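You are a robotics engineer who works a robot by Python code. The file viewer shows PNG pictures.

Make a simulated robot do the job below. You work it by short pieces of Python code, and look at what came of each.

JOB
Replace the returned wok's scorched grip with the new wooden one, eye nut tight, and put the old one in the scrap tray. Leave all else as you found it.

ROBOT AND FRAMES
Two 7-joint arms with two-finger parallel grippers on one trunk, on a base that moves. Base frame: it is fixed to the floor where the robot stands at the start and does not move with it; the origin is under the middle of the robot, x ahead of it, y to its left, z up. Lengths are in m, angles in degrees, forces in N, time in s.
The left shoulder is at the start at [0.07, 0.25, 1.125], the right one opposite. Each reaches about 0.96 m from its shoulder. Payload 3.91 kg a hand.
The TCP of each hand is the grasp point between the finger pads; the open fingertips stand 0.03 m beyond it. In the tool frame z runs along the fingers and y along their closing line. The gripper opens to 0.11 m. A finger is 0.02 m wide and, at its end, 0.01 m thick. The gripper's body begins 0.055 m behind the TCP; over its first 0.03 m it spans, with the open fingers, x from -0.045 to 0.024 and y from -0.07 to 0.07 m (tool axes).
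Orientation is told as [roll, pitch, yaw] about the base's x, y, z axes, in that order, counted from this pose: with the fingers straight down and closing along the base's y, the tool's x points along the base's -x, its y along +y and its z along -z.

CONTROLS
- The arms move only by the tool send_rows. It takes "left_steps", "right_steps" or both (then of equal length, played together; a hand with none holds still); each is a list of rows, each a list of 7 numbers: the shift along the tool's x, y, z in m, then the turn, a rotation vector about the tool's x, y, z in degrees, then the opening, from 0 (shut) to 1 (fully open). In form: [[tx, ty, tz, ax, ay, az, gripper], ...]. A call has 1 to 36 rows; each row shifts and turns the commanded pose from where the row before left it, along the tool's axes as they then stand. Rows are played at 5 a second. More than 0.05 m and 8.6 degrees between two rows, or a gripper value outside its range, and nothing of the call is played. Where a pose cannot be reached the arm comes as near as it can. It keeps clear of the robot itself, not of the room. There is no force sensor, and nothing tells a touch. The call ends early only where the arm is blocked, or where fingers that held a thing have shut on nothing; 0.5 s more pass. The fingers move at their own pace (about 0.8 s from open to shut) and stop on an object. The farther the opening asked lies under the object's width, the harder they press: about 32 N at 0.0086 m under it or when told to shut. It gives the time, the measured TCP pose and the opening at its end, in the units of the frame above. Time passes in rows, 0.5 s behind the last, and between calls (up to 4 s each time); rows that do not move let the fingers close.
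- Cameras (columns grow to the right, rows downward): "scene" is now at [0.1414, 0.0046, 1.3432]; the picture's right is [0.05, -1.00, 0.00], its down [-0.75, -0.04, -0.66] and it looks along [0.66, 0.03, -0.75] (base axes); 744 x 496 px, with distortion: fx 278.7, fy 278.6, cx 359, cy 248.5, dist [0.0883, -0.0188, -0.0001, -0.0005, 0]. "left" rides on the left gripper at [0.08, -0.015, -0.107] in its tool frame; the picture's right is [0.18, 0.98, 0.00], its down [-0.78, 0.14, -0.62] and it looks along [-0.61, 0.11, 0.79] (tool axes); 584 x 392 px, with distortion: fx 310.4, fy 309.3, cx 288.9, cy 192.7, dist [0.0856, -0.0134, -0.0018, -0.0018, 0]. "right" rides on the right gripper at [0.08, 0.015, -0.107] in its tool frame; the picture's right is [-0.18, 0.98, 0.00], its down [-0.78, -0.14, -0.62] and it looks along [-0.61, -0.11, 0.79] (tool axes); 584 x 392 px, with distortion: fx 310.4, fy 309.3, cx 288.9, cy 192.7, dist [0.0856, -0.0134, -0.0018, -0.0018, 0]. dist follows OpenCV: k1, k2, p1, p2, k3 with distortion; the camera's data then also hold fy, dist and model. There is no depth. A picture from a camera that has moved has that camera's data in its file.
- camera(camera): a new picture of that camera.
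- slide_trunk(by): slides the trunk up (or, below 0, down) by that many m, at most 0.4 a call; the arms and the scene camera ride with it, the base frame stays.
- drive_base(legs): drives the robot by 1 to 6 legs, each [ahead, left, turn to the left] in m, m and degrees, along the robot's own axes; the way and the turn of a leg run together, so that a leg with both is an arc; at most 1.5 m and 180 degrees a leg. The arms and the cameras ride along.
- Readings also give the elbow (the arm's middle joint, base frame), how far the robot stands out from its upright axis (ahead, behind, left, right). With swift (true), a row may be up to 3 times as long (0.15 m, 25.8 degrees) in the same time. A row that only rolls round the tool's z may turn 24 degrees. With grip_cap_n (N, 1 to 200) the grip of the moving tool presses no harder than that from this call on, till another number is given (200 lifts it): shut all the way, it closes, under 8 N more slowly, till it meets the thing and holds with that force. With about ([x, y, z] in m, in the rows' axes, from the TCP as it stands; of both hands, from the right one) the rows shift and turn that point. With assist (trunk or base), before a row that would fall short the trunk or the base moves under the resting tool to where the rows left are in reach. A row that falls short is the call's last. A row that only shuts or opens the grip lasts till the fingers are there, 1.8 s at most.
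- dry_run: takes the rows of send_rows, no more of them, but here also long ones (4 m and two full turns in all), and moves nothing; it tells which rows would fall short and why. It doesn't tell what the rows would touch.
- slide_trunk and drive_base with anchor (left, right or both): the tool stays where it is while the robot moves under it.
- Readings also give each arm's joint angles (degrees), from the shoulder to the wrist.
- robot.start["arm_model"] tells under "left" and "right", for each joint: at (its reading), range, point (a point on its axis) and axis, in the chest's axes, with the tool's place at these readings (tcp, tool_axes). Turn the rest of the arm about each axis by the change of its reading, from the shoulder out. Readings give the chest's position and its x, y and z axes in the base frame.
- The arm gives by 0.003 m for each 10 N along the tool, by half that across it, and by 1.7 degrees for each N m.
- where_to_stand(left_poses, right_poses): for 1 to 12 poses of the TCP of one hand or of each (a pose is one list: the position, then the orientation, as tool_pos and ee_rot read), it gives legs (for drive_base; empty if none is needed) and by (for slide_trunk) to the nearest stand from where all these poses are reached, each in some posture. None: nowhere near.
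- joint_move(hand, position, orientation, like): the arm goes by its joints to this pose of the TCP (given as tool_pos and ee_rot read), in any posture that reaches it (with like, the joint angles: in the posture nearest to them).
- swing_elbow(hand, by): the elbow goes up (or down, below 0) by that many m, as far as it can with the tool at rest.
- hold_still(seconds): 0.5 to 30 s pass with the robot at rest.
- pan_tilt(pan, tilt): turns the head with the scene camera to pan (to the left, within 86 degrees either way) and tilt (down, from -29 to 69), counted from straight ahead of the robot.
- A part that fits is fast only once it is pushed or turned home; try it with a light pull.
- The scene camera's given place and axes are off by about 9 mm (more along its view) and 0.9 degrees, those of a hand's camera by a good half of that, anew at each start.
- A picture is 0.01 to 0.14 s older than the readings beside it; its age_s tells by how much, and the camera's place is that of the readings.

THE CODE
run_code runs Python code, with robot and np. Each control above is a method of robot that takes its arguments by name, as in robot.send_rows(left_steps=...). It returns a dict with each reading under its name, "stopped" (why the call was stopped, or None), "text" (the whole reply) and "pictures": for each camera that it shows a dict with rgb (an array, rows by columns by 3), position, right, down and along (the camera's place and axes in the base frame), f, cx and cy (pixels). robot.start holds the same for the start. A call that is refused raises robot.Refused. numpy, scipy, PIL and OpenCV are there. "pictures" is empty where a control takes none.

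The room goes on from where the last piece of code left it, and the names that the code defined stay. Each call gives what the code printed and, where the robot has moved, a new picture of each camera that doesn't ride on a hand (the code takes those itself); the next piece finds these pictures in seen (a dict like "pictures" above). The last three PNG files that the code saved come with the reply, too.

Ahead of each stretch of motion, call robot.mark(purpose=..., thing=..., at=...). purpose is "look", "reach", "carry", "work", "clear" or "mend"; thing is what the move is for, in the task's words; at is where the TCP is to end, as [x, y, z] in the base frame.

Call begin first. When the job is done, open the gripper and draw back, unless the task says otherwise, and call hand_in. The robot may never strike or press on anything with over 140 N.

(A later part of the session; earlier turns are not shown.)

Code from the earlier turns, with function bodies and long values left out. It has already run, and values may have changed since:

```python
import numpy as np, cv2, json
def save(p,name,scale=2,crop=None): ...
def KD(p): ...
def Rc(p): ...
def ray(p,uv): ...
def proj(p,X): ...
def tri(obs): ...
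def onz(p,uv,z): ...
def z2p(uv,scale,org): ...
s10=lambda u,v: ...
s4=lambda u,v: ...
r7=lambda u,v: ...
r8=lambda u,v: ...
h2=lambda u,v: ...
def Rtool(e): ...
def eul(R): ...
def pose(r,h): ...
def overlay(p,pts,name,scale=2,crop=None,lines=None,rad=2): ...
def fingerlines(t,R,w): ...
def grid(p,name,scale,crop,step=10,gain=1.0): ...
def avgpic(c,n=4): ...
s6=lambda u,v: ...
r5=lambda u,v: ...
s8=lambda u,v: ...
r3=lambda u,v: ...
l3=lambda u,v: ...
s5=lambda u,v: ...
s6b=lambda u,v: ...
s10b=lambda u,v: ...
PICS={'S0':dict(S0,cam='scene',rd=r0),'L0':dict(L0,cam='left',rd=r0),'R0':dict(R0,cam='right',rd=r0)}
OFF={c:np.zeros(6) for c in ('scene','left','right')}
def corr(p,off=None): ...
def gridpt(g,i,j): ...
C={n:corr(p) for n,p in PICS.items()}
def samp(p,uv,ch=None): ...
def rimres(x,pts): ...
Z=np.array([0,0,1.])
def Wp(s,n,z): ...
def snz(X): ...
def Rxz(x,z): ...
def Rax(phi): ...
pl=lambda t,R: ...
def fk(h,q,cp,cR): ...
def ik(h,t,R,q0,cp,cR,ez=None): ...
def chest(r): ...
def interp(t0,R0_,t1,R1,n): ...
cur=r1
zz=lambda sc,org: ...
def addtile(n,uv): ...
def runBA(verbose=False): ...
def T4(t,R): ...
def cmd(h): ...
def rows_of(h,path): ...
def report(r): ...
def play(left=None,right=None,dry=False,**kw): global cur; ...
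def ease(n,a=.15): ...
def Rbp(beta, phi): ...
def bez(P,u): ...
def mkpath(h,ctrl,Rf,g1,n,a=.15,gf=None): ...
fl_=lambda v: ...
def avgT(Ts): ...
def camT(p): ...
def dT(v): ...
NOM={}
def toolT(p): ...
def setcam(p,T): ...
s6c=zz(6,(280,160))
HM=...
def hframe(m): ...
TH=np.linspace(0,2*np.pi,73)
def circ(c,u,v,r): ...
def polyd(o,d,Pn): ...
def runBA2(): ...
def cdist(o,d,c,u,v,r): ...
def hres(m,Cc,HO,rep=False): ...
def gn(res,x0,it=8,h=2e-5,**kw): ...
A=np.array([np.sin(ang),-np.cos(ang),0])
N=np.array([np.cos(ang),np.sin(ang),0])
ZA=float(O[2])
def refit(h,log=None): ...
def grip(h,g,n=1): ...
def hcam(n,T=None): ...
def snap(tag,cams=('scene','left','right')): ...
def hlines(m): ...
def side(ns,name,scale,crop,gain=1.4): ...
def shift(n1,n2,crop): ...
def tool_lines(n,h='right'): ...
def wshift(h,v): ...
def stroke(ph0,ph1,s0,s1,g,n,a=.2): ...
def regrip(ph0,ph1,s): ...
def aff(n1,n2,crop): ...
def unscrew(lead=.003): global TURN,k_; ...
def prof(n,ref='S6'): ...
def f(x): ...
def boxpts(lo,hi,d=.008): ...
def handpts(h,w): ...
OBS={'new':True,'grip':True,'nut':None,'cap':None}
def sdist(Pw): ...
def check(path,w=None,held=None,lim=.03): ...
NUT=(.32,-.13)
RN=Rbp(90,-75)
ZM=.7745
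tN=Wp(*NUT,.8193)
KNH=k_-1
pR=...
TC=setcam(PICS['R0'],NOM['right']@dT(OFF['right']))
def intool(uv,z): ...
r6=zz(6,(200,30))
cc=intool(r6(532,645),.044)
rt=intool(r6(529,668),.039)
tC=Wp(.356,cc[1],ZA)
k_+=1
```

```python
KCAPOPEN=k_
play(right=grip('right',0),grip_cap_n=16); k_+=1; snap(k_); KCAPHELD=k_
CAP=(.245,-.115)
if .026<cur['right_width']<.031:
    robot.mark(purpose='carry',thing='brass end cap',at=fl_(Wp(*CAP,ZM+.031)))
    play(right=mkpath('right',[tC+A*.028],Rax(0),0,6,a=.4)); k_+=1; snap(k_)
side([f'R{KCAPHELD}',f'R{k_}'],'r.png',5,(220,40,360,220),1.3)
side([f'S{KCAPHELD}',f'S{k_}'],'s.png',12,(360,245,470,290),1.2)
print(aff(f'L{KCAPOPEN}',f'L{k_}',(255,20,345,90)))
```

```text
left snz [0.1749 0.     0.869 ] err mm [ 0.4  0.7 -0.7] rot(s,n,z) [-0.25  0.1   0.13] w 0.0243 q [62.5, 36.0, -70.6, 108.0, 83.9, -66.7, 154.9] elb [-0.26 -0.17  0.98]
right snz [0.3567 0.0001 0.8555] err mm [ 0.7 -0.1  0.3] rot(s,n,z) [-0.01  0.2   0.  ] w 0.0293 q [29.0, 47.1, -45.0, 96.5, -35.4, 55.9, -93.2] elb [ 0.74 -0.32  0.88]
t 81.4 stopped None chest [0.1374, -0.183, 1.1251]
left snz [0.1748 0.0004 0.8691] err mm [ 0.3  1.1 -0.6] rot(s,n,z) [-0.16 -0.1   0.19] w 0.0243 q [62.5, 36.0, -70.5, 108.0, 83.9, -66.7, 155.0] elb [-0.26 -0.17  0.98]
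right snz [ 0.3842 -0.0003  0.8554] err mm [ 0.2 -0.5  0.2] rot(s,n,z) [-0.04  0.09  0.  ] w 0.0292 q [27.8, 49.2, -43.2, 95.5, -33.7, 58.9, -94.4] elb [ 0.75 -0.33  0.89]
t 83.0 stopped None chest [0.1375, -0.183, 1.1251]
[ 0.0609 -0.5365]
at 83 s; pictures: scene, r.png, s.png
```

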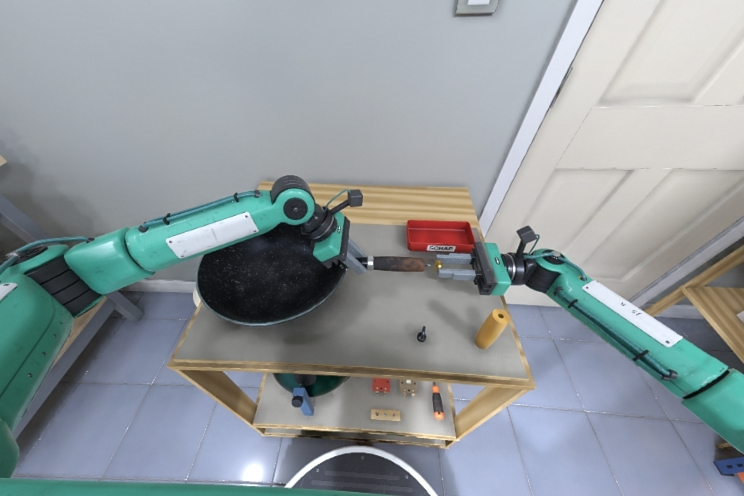

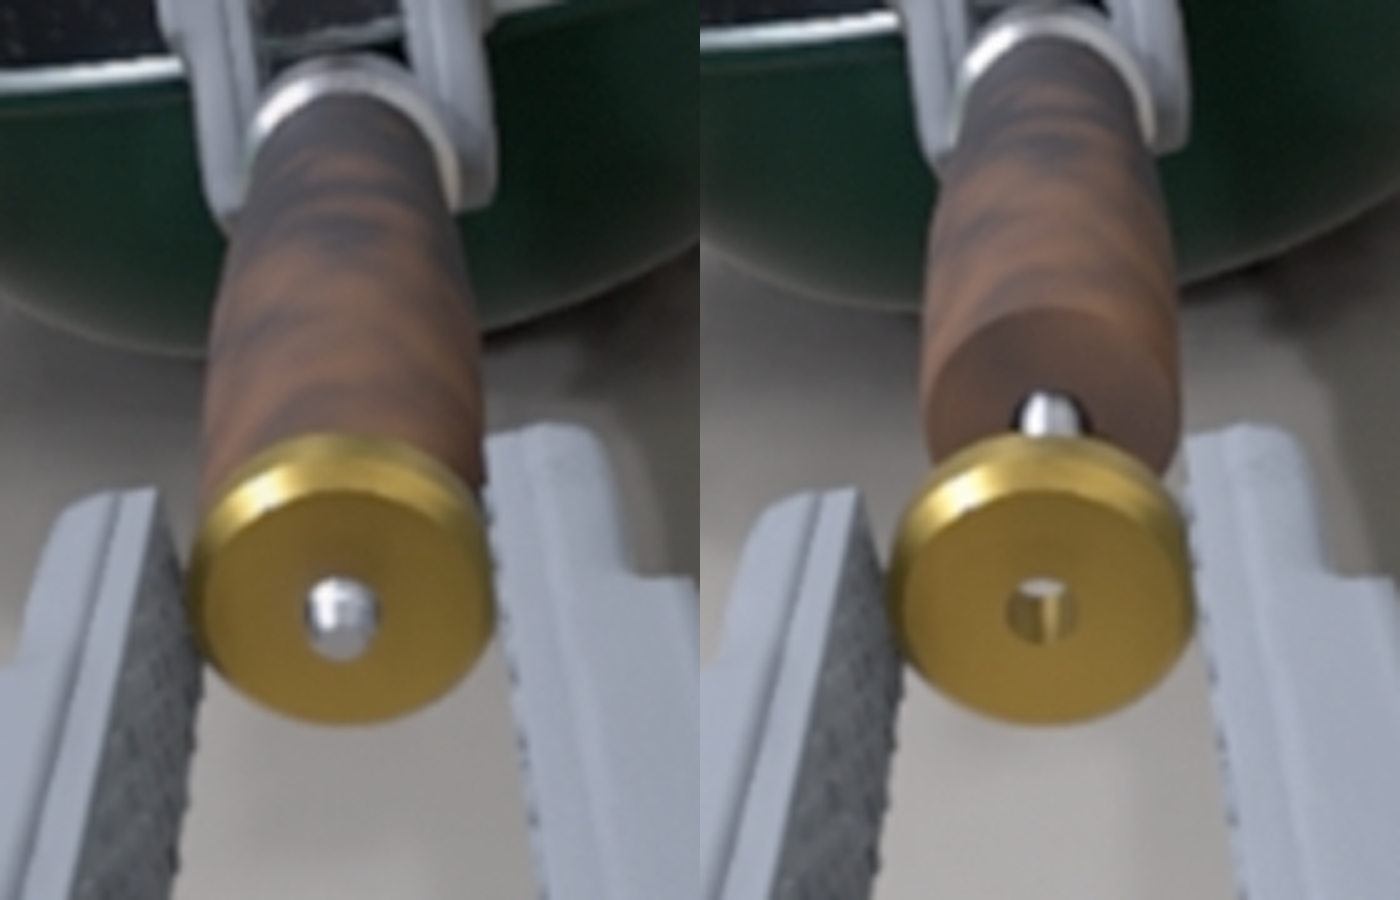

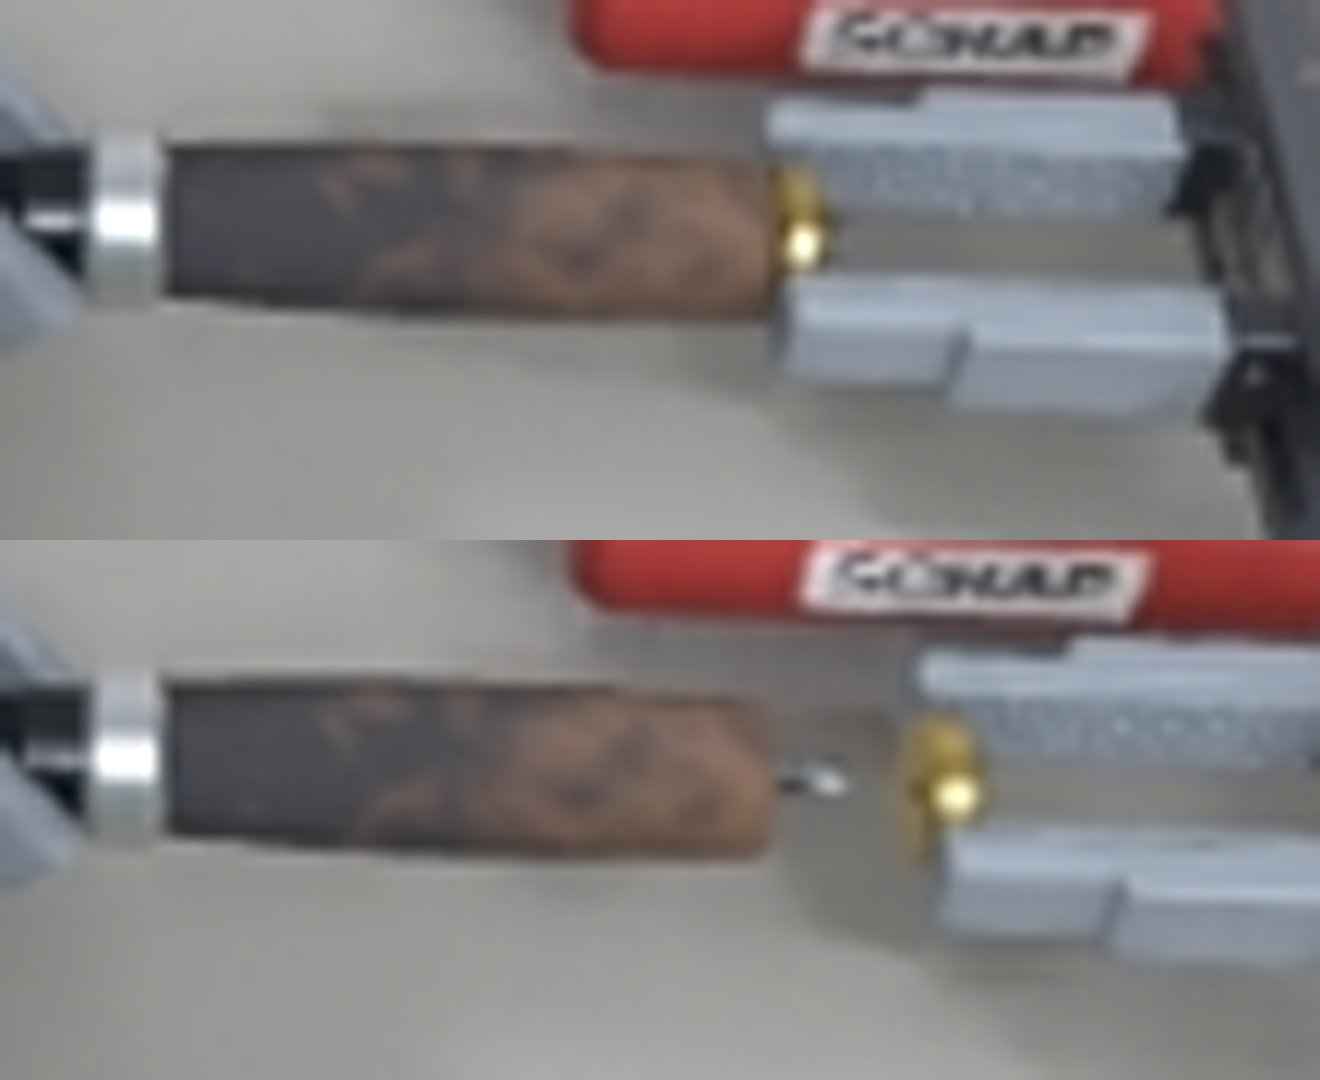

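```python
KCAPOFF=k_
tCm=Wp(*CAP,.8045); RCm=Rbp(90,-60)
cappts=boxpts((-.015,-.015,.022),(.015,.015,.0303),.005)
pR=mkpath('right',[Wp(.40,-.005,.93),Wp(.29,-.09,.94),Wp(*CAP,.89),tCm+Z*.006],lambda u:Rbp(90*min(1,u/.85),-60*min(1,u/.85)),0,19)+[(tCm+Z*.003,RCm,0),(tCm,RCm,0)]
check(pR,.0295,cappts); check([(tCm,RCm,.42)])
play(right=pR,dry=True)
```

```text
near: {('fing', 'nut'): (0.028, 16), ('fing', 'handle'): (0.017, 0), ('fing', 'table'): (0.001, 20), ('body', 'handle'): (0.027, 20), ('body', 'left'): (0.027, 20), ('held', 'handle'): (0.012, 0), ('held', 'table'): (-0.0, 20)} q [  67.   26.  -88.  118. -112.   93.  -59.] 0.0
near: {('fing', 'nut'): (0.021, 0), ('fing', 'table'): (0.001, 0), ('body', 'handle'): (0.027, 0), ('body', 'left'): (0.027, 0)} q [  61.   26.  -80.  118. -115.   99.  -62.] 0.0
right_steps 21 0.017962089913181115 7.874379899555609
every row is in reach
at 83 s; pictures: scene
```

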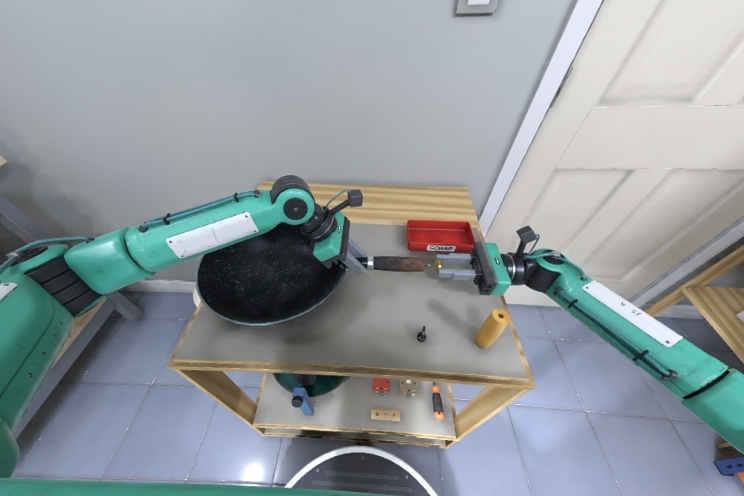

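```python
CAP=(.245,-.125); tCm=Wp(*CAP,.8048)
pR=mkpath('right',[Wp(.40,-.005,.93),Wp(.29,-.10,.94),Wp(*CAP,.89),tCm+Z*.006],lambda u:Rbp(90*min(1,u/.85),-60*min(1,u/.85)),0,19)+[(tCm+Z*.003,RCm,0),(tCm,RCm,0)]
robot.mark(purpose='carry',thing='brass end cap',at=fl_(tCm))
play(right=pR); k_+=1; snap(k_,('right',)); KCAPDOWN=k_
print(aff(f'R{KCAPOFF}',f'R{k_}',(262,135,315,180)),snz(toolT(PICS[f'R{k_}'])[:3,3]))
side([f'R{KCAPOFF}',f'R{k_}'],'r.png',5,(220,90,360,220),1.3)
```

```text
left snz [0.1747 0.0002 0.8691] err mm [ 0.2  0.9 -0.6] rot(s,n,z) [-0.25  0.1   0.23] w 0.0243 q [62.6, 36.0, -70.5, 108.1, 83.8, -66.8, 155.1] elb [-0.27 -0.16  0.98]
right snz [ 0.2438 -0.1277  0.8044] err mm [-1.2 -2.7 -0.4] rot(s,n,z) [-0.09  0.05 -0.2 ] w 0.0292 q [68.2, 26.0, -89.0, 120.5, -111.4, 92.6, -56.2] elb [ 0.61 -0.13  0.99]
t 87.5 stopped None chest [0.1376, -0.1822, 1.1245]
[177.9893  14.8368] [ 0.243  -0.1273  0.8053]
at 88 s; pictures: scene, r.png
```

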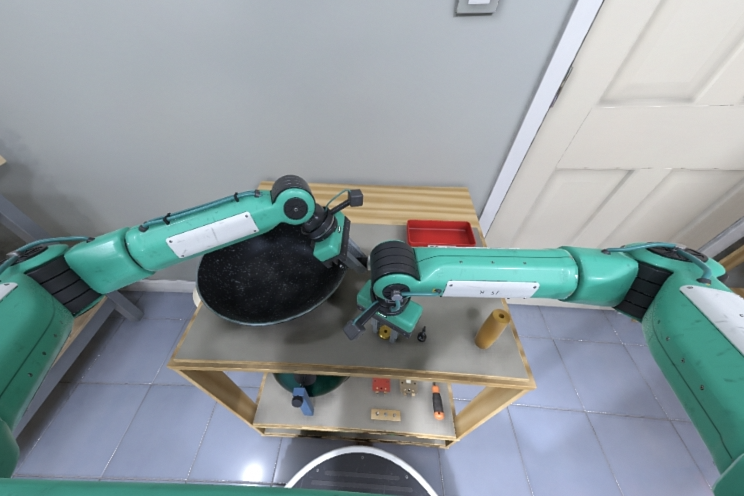

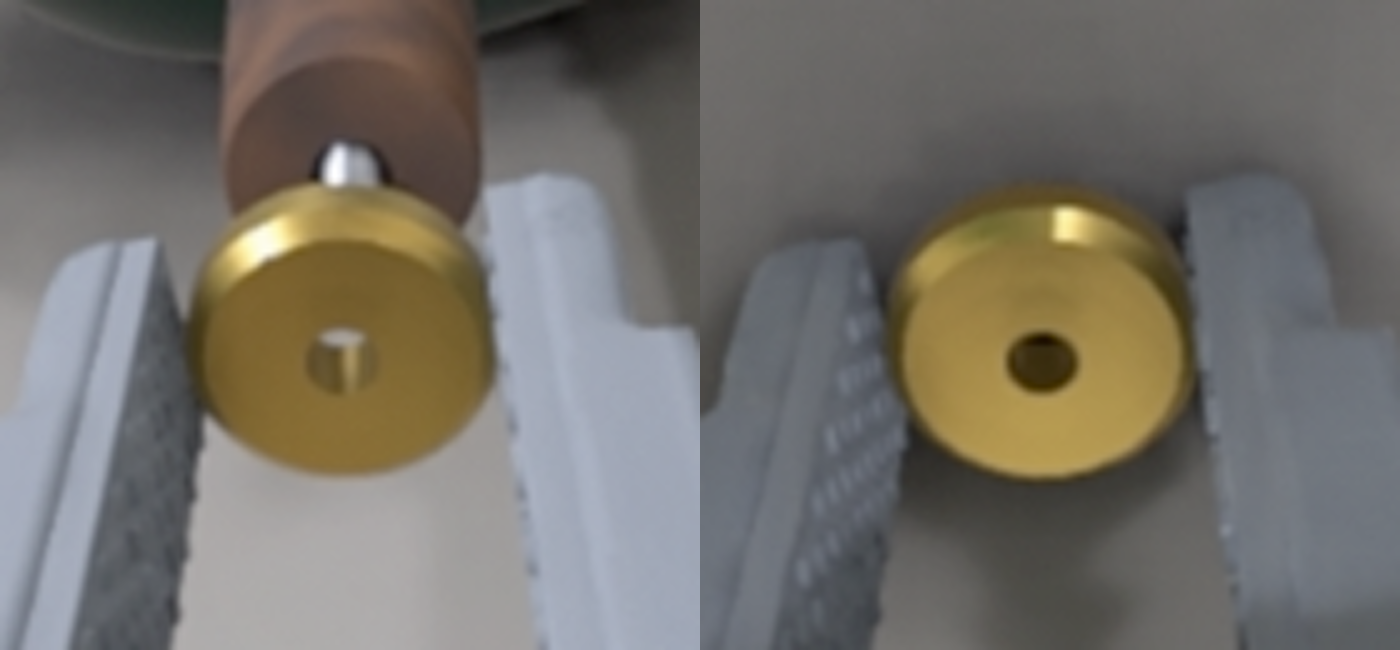

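```python
robot.mark(purpose='clear',thing='brass end cap',at=fl_(tCm+Z*.05))
play(right=grip('right',.4),grip_cap_n=200); k_+=1; snap(k_,('right',)); KCAPREL=k_
OBS['cap']=CAP
side([f'R{KCAPDOWN}',f'R{k_}'],'r.png',5,(220,90,360,220),1.3)
X,e_=tri([(C['S0'],s4(875,75)),(C['S2'],s6c(1122,163))]); print(snz(X),e_)
print([snz(onz(C['S2'],s6c(*p),ZM)) for p in [(600,384),(1180,406),(1195,395)]])
grid(C['S25'],'s.png',12,(395,175,505,265),gain=1.0)
```

```text
left snz [0.1747 0.0002 0.8691] err mm [ 0.2  0.9 -0.6] rot(s,n,z) [-0.25  0.1   0.23] w 0.0243 q [62.6, 36.0, -70.5, 108.1, 83.8, -66.8, 155.1] elb [-0.27 -0.16  0.98]
right snz [ 0.2438 -0.1279  0.8046] err mm [-1.2 -2.9 -0.2] rot(s,n,z) [-0.14 -0.04 -0.2 ] w 0.0444 q [68.2, 26.0, -89.0, 120.5, -111.3, 92.6, -56.2] elb [ 0.61 -0.13  0.99]
t 88.1 stopped None chest [0.1376, -0.1822, 1.1245]
[0.5235 0.417  0.7639] [0.0015, 0.0015]
[array([0.2329, 0.2132, 0.7745]), array([0.5077, 0.2111, 0.7745]), array([0.5163, 0.2191, 0.7745])]
at 88 s; pictures: scene, r.png, s.png
```

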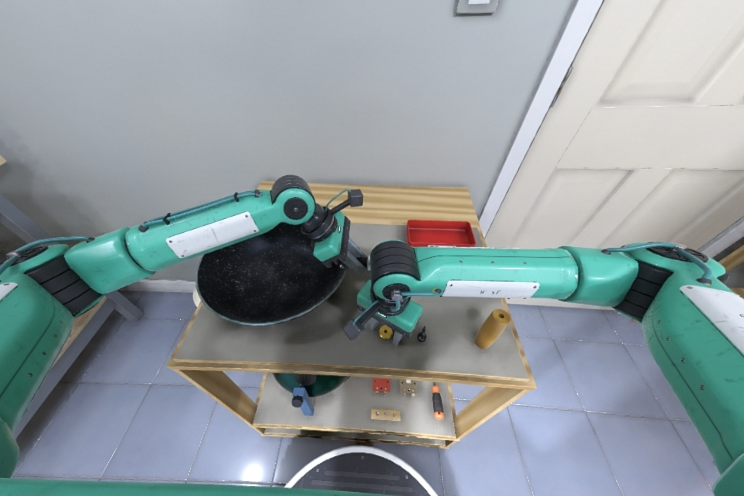

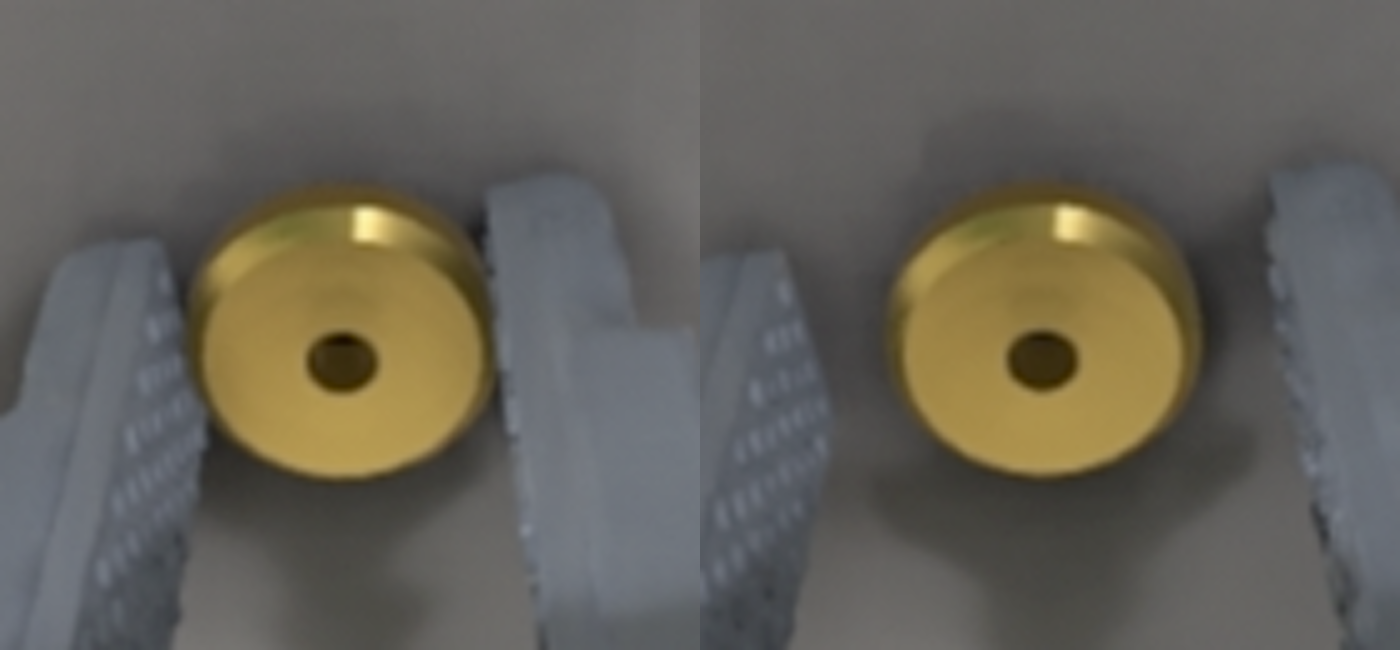

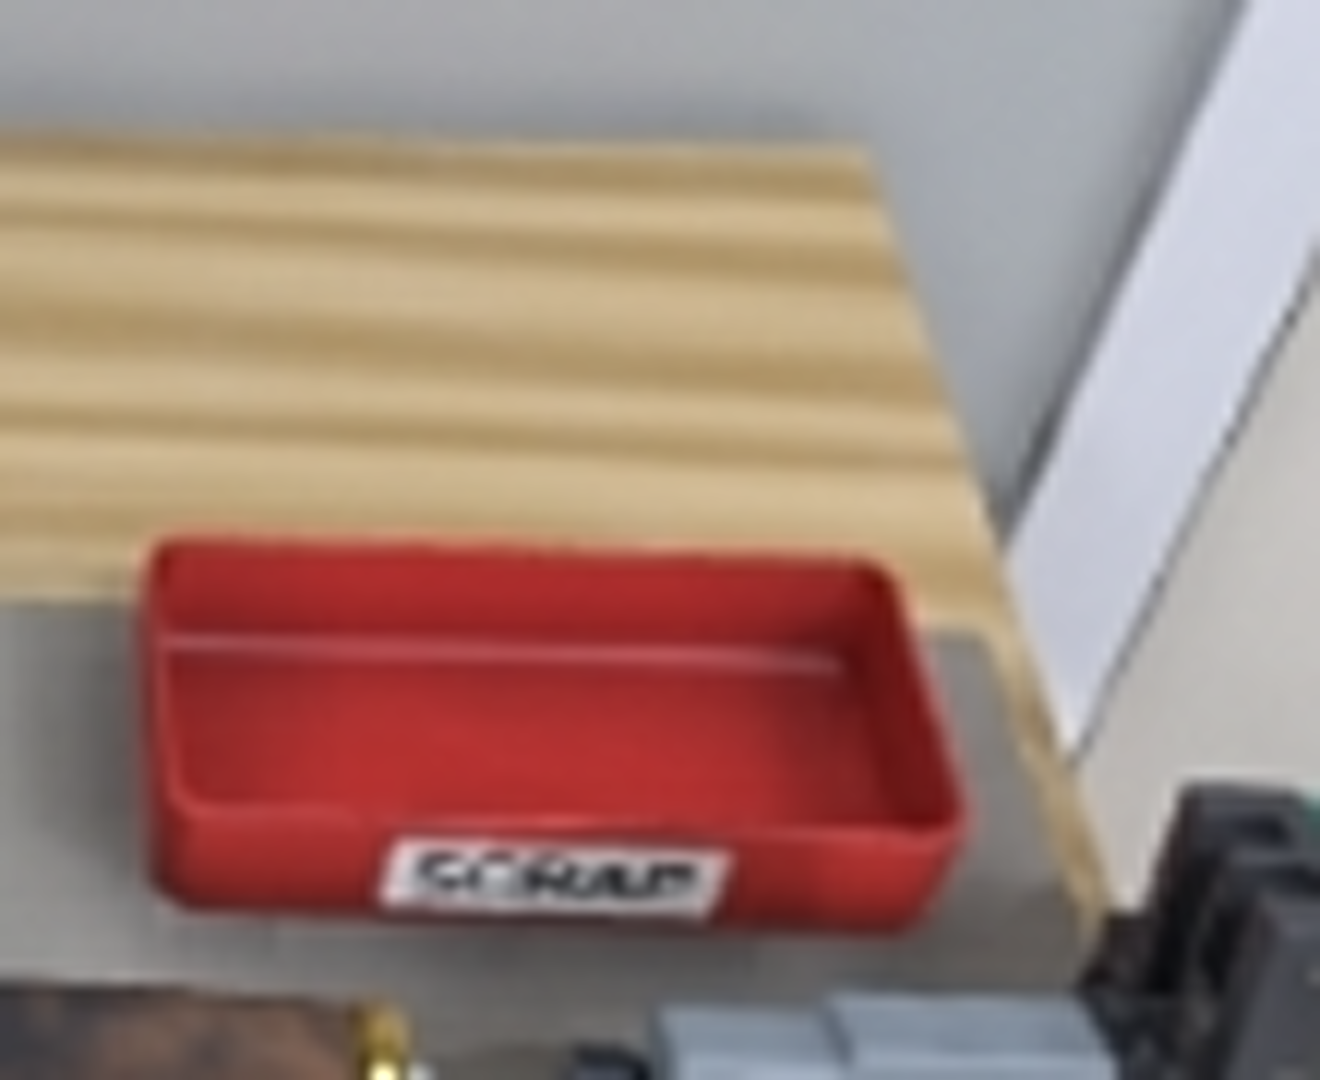

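```python
f12=zz(12,(395,175))
print([snz(onz(C['S25'],f12(*p),.809)) for p in [(200,540),(840,556),(220,805),(900,832),(148,600),(170,770),(900,600),(958,790)]])
_sd=sdist
def sdist(Pw): d=_sd(Pw); d.pop('back'); return d
RG=Rbp(60,0); tG=Wp(.2945,.0002,ZA+.0160)
pR=mkpath('right',[Wp(*CAP,.90),Wp(.30,-.11,.95),Wp(.33,0,.96),Wp(.315,0,.91),tG],lambda u:Rbp(90-30*np.clip((u-.08)/.75,0,1),-60*(1-np.clip((u-.08)/.75,0,1))),.5,15,a=.25)
check(pR); play(right=pR,dry=True)
```

```text
[array([0.3191, 0.1971, 0.809 ]), array([0.4635, 0.1982, 0.809 ]), array([0.3176, 0.1124, 0.809 ]), array([0.4594, 0.1118, 0.809 ]), array([0.3059, 0.1762, 0.809 ]), array([0.3076, 0.1224, 0.809 ]), array([0.4739, 0.184 , 0.809 ]), array([0.474 , 0.1248, 0.809 ])]
near: {('fing', 'nut'): (0.022, 1), ('fing', 'cap'): (0.007, 0), ('fing', 'handle'): (0.01, 11), ('fing', 'table'): (0.007, 0)} q [ 62.  41. -68. 109. -95.  73. -29.] 0.0
right_steps 15 0.030745657637761267 7.937686445401687
every row is in reach
at 88 s; pictures: scene
```

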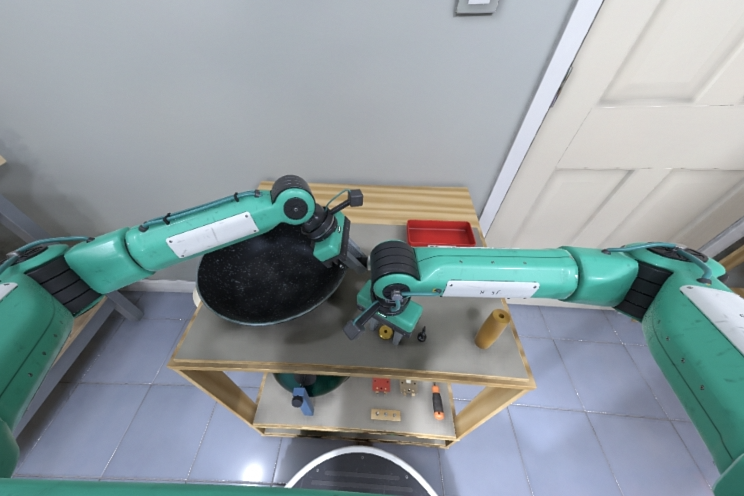

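```python
robot.mark(purpose='reach',thing='scorched grip',at=fl_(tG))
play(right=pR); k_+=1; snap(k_)
overlay(C[f'R{k_}'],None,'r.png',2,None,hlines(HM)[:4])
grid(C[f'S{k_}'],'s.png',6,(320,170,520,350),gain=1.2)
```

```text
left snz [0.1746 0.0001 0.8691] err mm [ 0.1  0.8 -0.6] rot(s,n,z) [-0.16 -0.    0.19] w 0.0243 q [62.5, 36.0, -70.5, 108.1, 83.8, -66.7, 155.0] elb [-0.26 -0.16  0.98]
right snz [ 0.2947 -0.0015  0.8683] err mm [ 0.2 -1.7 -2.9] rot(s,n,z) [-0.   0.1  0. ] w 0.0534 q [61.7, 41.4, -67.9, 110.1, -95.3, 72.4, -28.0] elb [ 0.71 -0.19  0.98]
t 91.6 stopped None chest [0.1377, -0.1825, 1.1248]
at 92 s; pictures: scene, r.png, s.png
```

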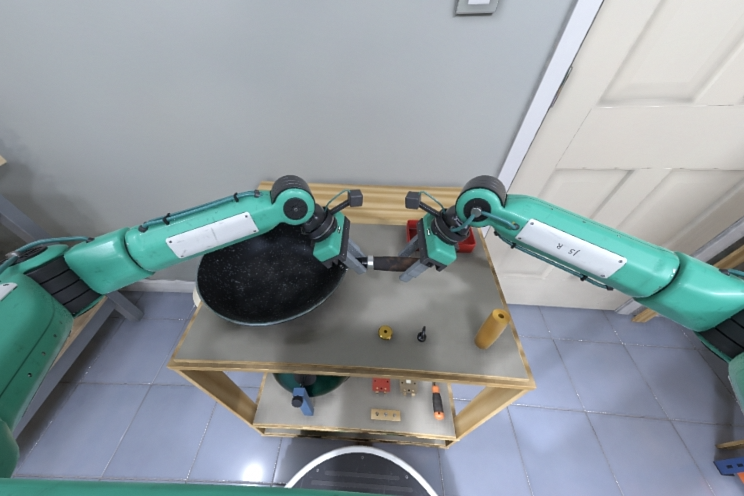

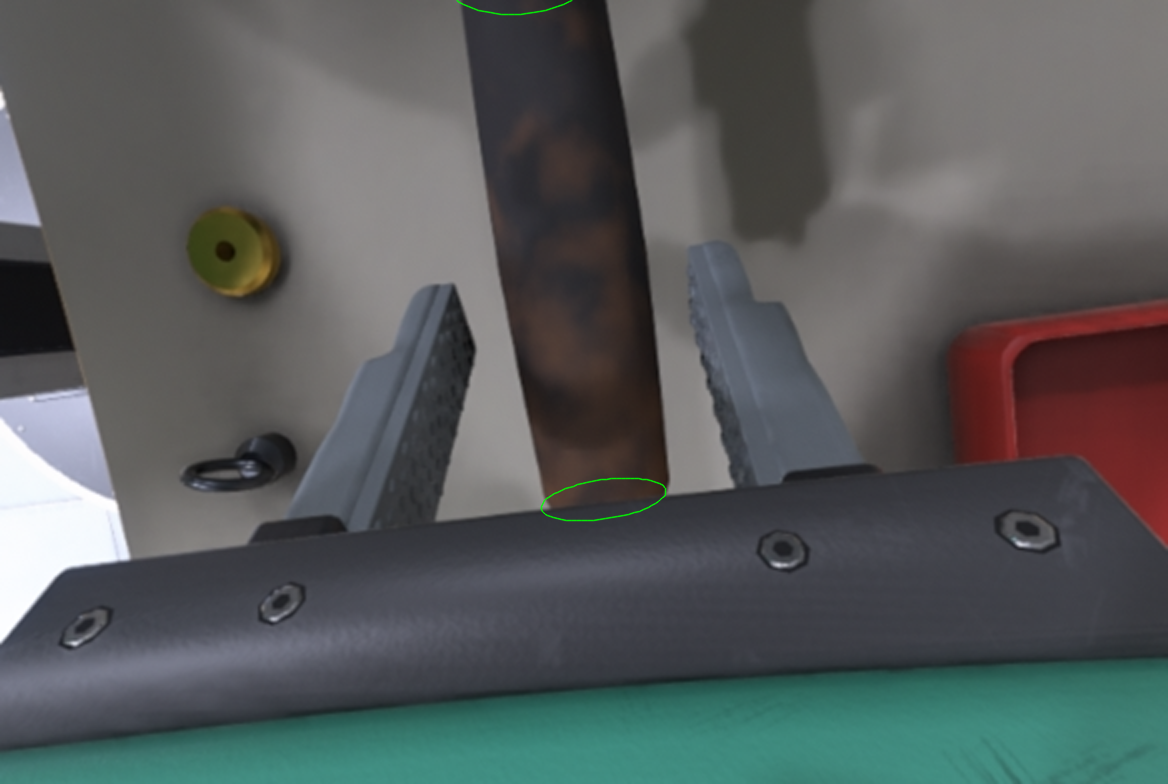

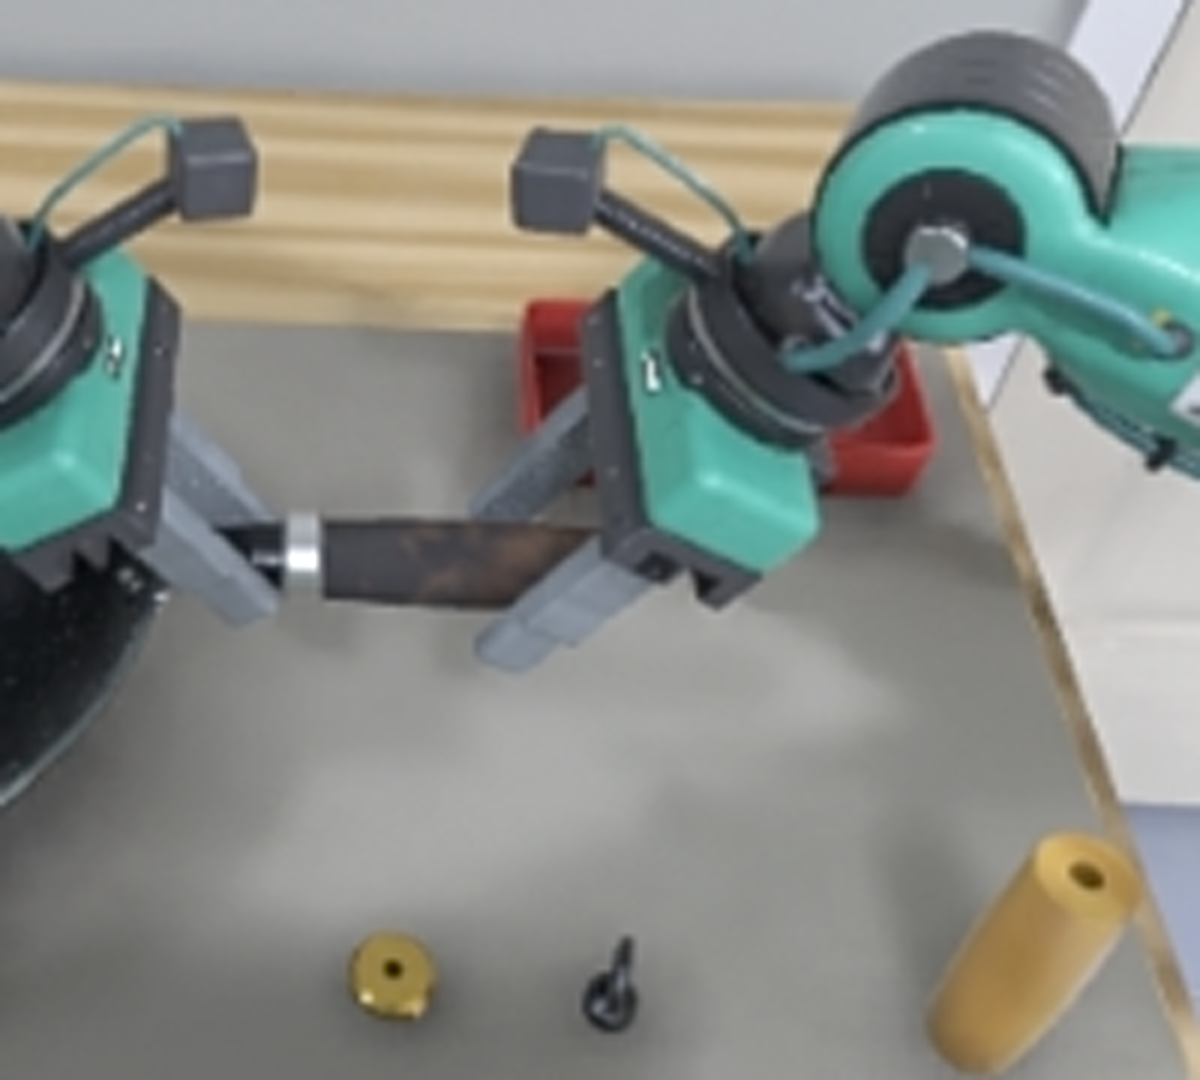

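```python
Tg=T4(*cmd('right')); cam=hcam(f'R{k_}',Tg)
def edges(n,row,x0,x1):
    g=PICS[n]['rgb'][row-1:row+2].astype(float).mean(0); d=np.linalg.norm(g[1:]-g[:-1],axis=1); out=[]
    for x in (x0,x1):
        i=int(x)-4+np.argmax(d[int(x)-4:int(x)+5]); w=d[i-2:i+3]; out.append((w*(np.arange(i-2,i+3)+.5)).sum()/w.sum())
    return out
def midray(cam,uva,uvb):
    o,a=ray(cam,uva); _,b=ray(cam,uvb); d=a+b; return o,d/np.linalg.norm(d),np.arccos(a@b)/2
ns=[]
for row,xa,xb_ in [(10,232,303),(60,239,313),(110,246,321),(150,252,326),(200,262,331),(235,268,334)]:
    e0,e1=edges(f'R{k_}',row,xa,xb_); o,d,ha=midray(cam,(e0,row),(e1,row)); L_=(ZA-.001-o[2])/d[2]; X=snz(o+d*L_); ns.append(X); print(row,X,L_*np.sin(ha))
ns=np.array(ns); pf=np.polyfit(ns[:,0],ns[:,1],1); print(pf,np.polyval(pf,.28))
```

```text
10 [0.2221 0.0015 0.8542] 0.015134160085803967
60 [0.2417 0.0016 0.8542] 0.016017046794088472
110 [0.2626 0.0016 0.8542] 0.01663247077759925
150 [0.2803 0.0016 0.8542] 0.01650675243241825
200 [0.3035 0.0017 0.8542] 0.015869655042522836
235 [0.3204 0.0018 0.8542] 0.015100930824468185
[0.002  0.0011] 0.0016559607131165603
at 92 s; pictures: none, as the robot has not moved
```

```python
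tG=tG+N*.0015
play(right=[(tG,RG,.38),(tG,RG,0)]); k_+=1; snap(k_); ka=k_
robot.mark(purpose='work',thing='scorched grip',at=fl_(tG+A*.135))
play(right=mkpath('right',[tG+A*.02],RG,0,5,a=.3)); k_+=1; snap(k_)
side([f'L{ka}',f'L{k_}'],'l.png',3,(200,0,400,240))
side([f'S{ka}',f'S{k_}'],'s.png',10,(340,240,470,290),1.2)
side([f'R{ka}',f'R{k_}'],'r.png',3,(200,0,400,260))
```

```text
left snz [0.1745 0.0001 0.8691] err mm [-0.   0.8 -0.6] rot(s,n,z) [-0.16  0.1   0.09] w 0.0243 q [62.5, 36.0, -70.5, 108.1, 83.9, -66.7, 155.0] elb [-0.26 -0.16  0.98]
right snz [0.2939 0.0007 0.8695] err mm [-0.6 -1.  -1.7] rot(s,n,z) [-0.26  0.   -0.05] w 0.0313 q [61.7, 41.2, -67.9, 109.7, -95.1, 72.5, -28.2] elb [ 0.7  -0.19  0.98]
t 92.6 stopped None chest [0.1377, -0.1825, 1.1248]
left snz [0.1745 0.0001 0.8692] err mm [-0.   0.8 -0.5] rot(s,n,z) [-0.25 -0.    0.13] w 0.0243 q [62.5, 36.0, -70.5, 108.1, 83.9, -66.7, 155.0] elb [-0.26 -0.16  0.98]
right snz [0.3149 0.0011 0.8699] err mm [ 0.4 -0.6 -1.3] rot(s,n,z) [-0.26  0.    0.05] w 0.0313 q [61.3, 43.8, -67.1, 110.1, -93.6, 72.6, -30.5] elb [ 0.72 -0.2   0.99]
t 93.9 stopped None chest [0.1377, -0.1825, 1.1248]
at 94 s; pictures: scene, l.png, s.png, r.png
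```

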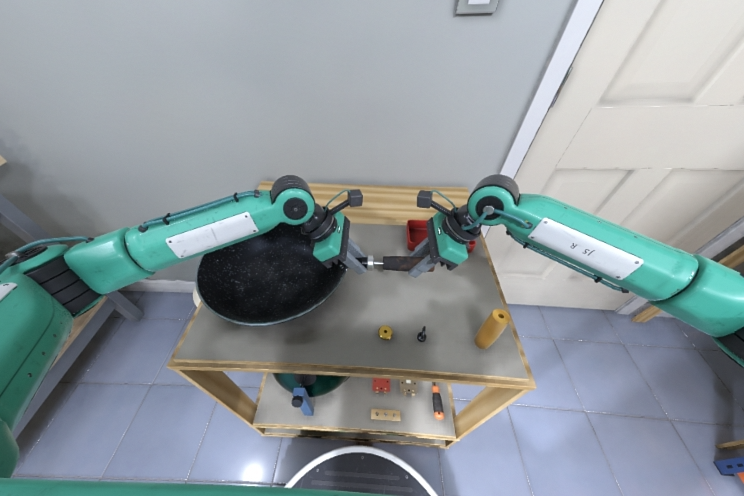

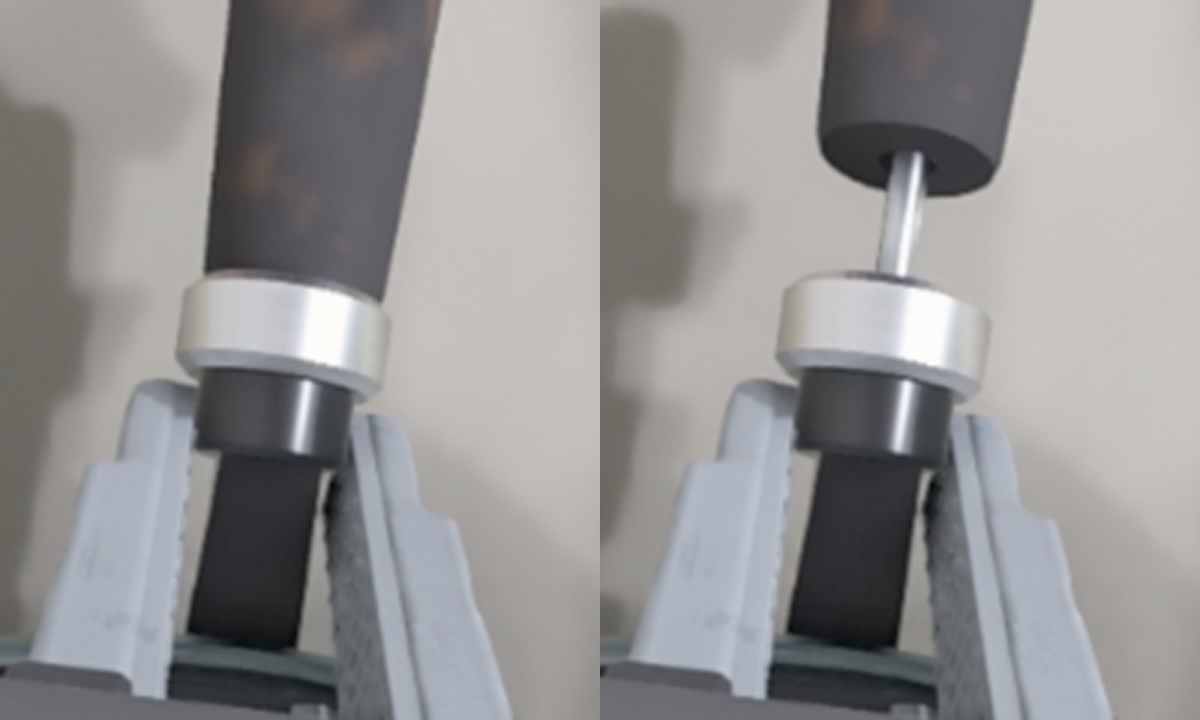

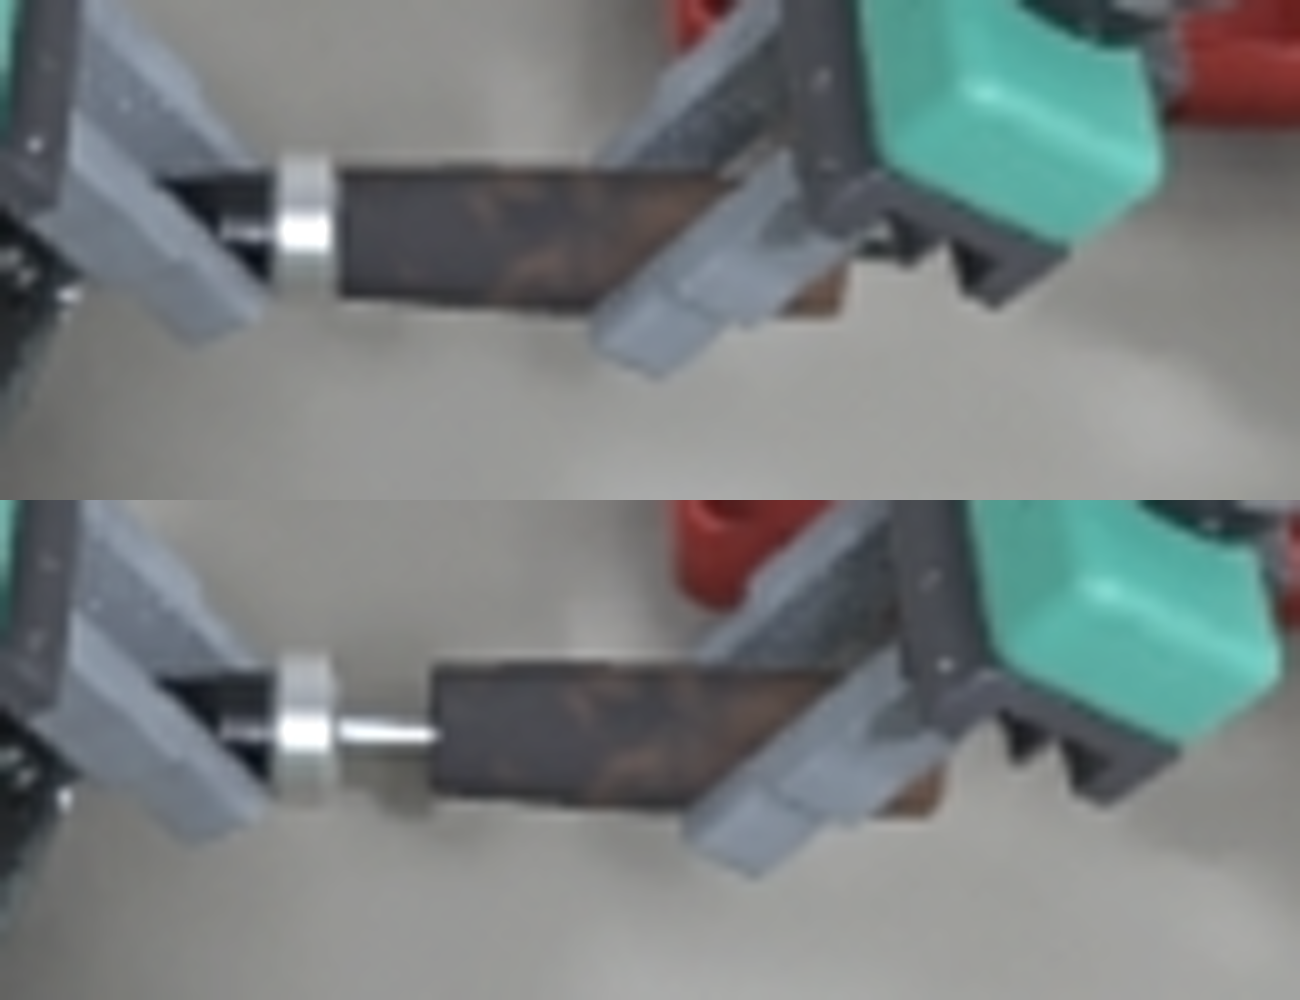

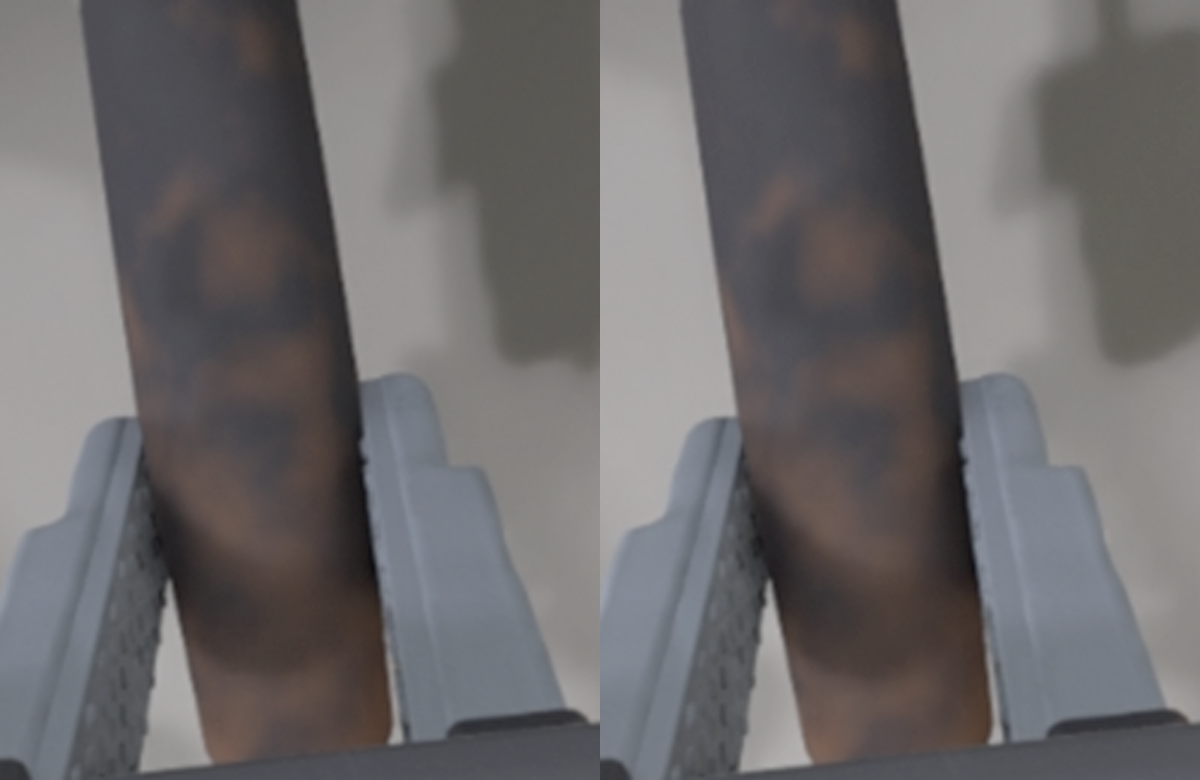

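```python
KGRIP20=k_
OBS['grip']=False
tT=Wp(.4145,.155,.8115)
t0_=cmd('right')[0]; t1_=tG+A*.137-N*.0005
p1=[(t0_+(t1_-t0_)*u,RG,0) for u in np.cumsum([.4,.8,1,1,1,1,1,1,1,.8])/9.0]
ctrl=[t1_,t1_+A*.03,Wp(.44,.155,.90),tT+Z*.045]
u_=np.cumsum([.8,1,1,1,1,1,1,.8,.4]); u_/=u_[-1]
p2=[(bez(ctrl,u),RG,0) for u in u_]
gp=np.array([Wp(s,.016*np.cos(a),ZA-.001+.016*np.sin(a)) for s in np.linspace(.214,.326,12) for a in TH[::9]]); gp=(gp-tG)@RG
check(p2+[(tT,RG,0)],.04,gp)
if play(right=p1+p2,dry=True):
    robot.mark(purpose='carry',thing='scorched grip',at=fl_(tT))
    play(right=p1+p2); k_+=1; snap(k_)
    tr=[Wp(*p,.809) for p in [(.306,.112),(.474,.112),(.474,.198),(.306,.198),(.306,.112)]]
    overlay(C[f'R{k_}'],None,'r.png',2,None,[np.vstack([np.linspace(a,b,8) for a,b in zip(tr[:-1],tr[1:])])])
    grid(C[f'S{k_}'],'s.png',8,(340,170,520,300),gain=1.2)
    grid(C[f'L{k_}'],'l.png',4,(200,0,400,200),gain=1.2)
```

```text
near: {('fing', 'table'): (0.007, 9), ('fing', 'tray'): (-0.001, 9), ('body', 'tray'): (0.026, 9), ('held', 'handle'): (0.023, 0), ('held', 'table'): (0.004, 9), ('held', 'tray'): (0.022, 9)} q [ 63.  38. -66.  74. -86.  75. -62.] 0.0
right_steps 19 0.028859933412313726 2.547889884876025e-15
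every row is in reach
left snz [0.1745 0.0002 0.8692] err mm [ 0.   0.9 -0.5] rot(s,n,z) [-0.16  0.1   0.19] w 0.0243 q [62.6, 36.1, -70.5, 108.2, 83.8, -66.8, 155.1] elb [-0.26 -0.16  0.98]
right snz [0.4161 0.1532 0.8569] err mm [ 1.6 -1.8  0.4] rot(s,n,z) [-0.26  0.    0.05] w 0.0313 q [65.1, 38.9, -63.5, 77.2, -85.7, 79.0, -58.5] elb [ 0.69 -0.17  1.  ]
t 98.2 stopped None chest [0.1382, -0.1827, 1.1257]
at 98 s; pictures: scene, r.png, s.png, l.png
```

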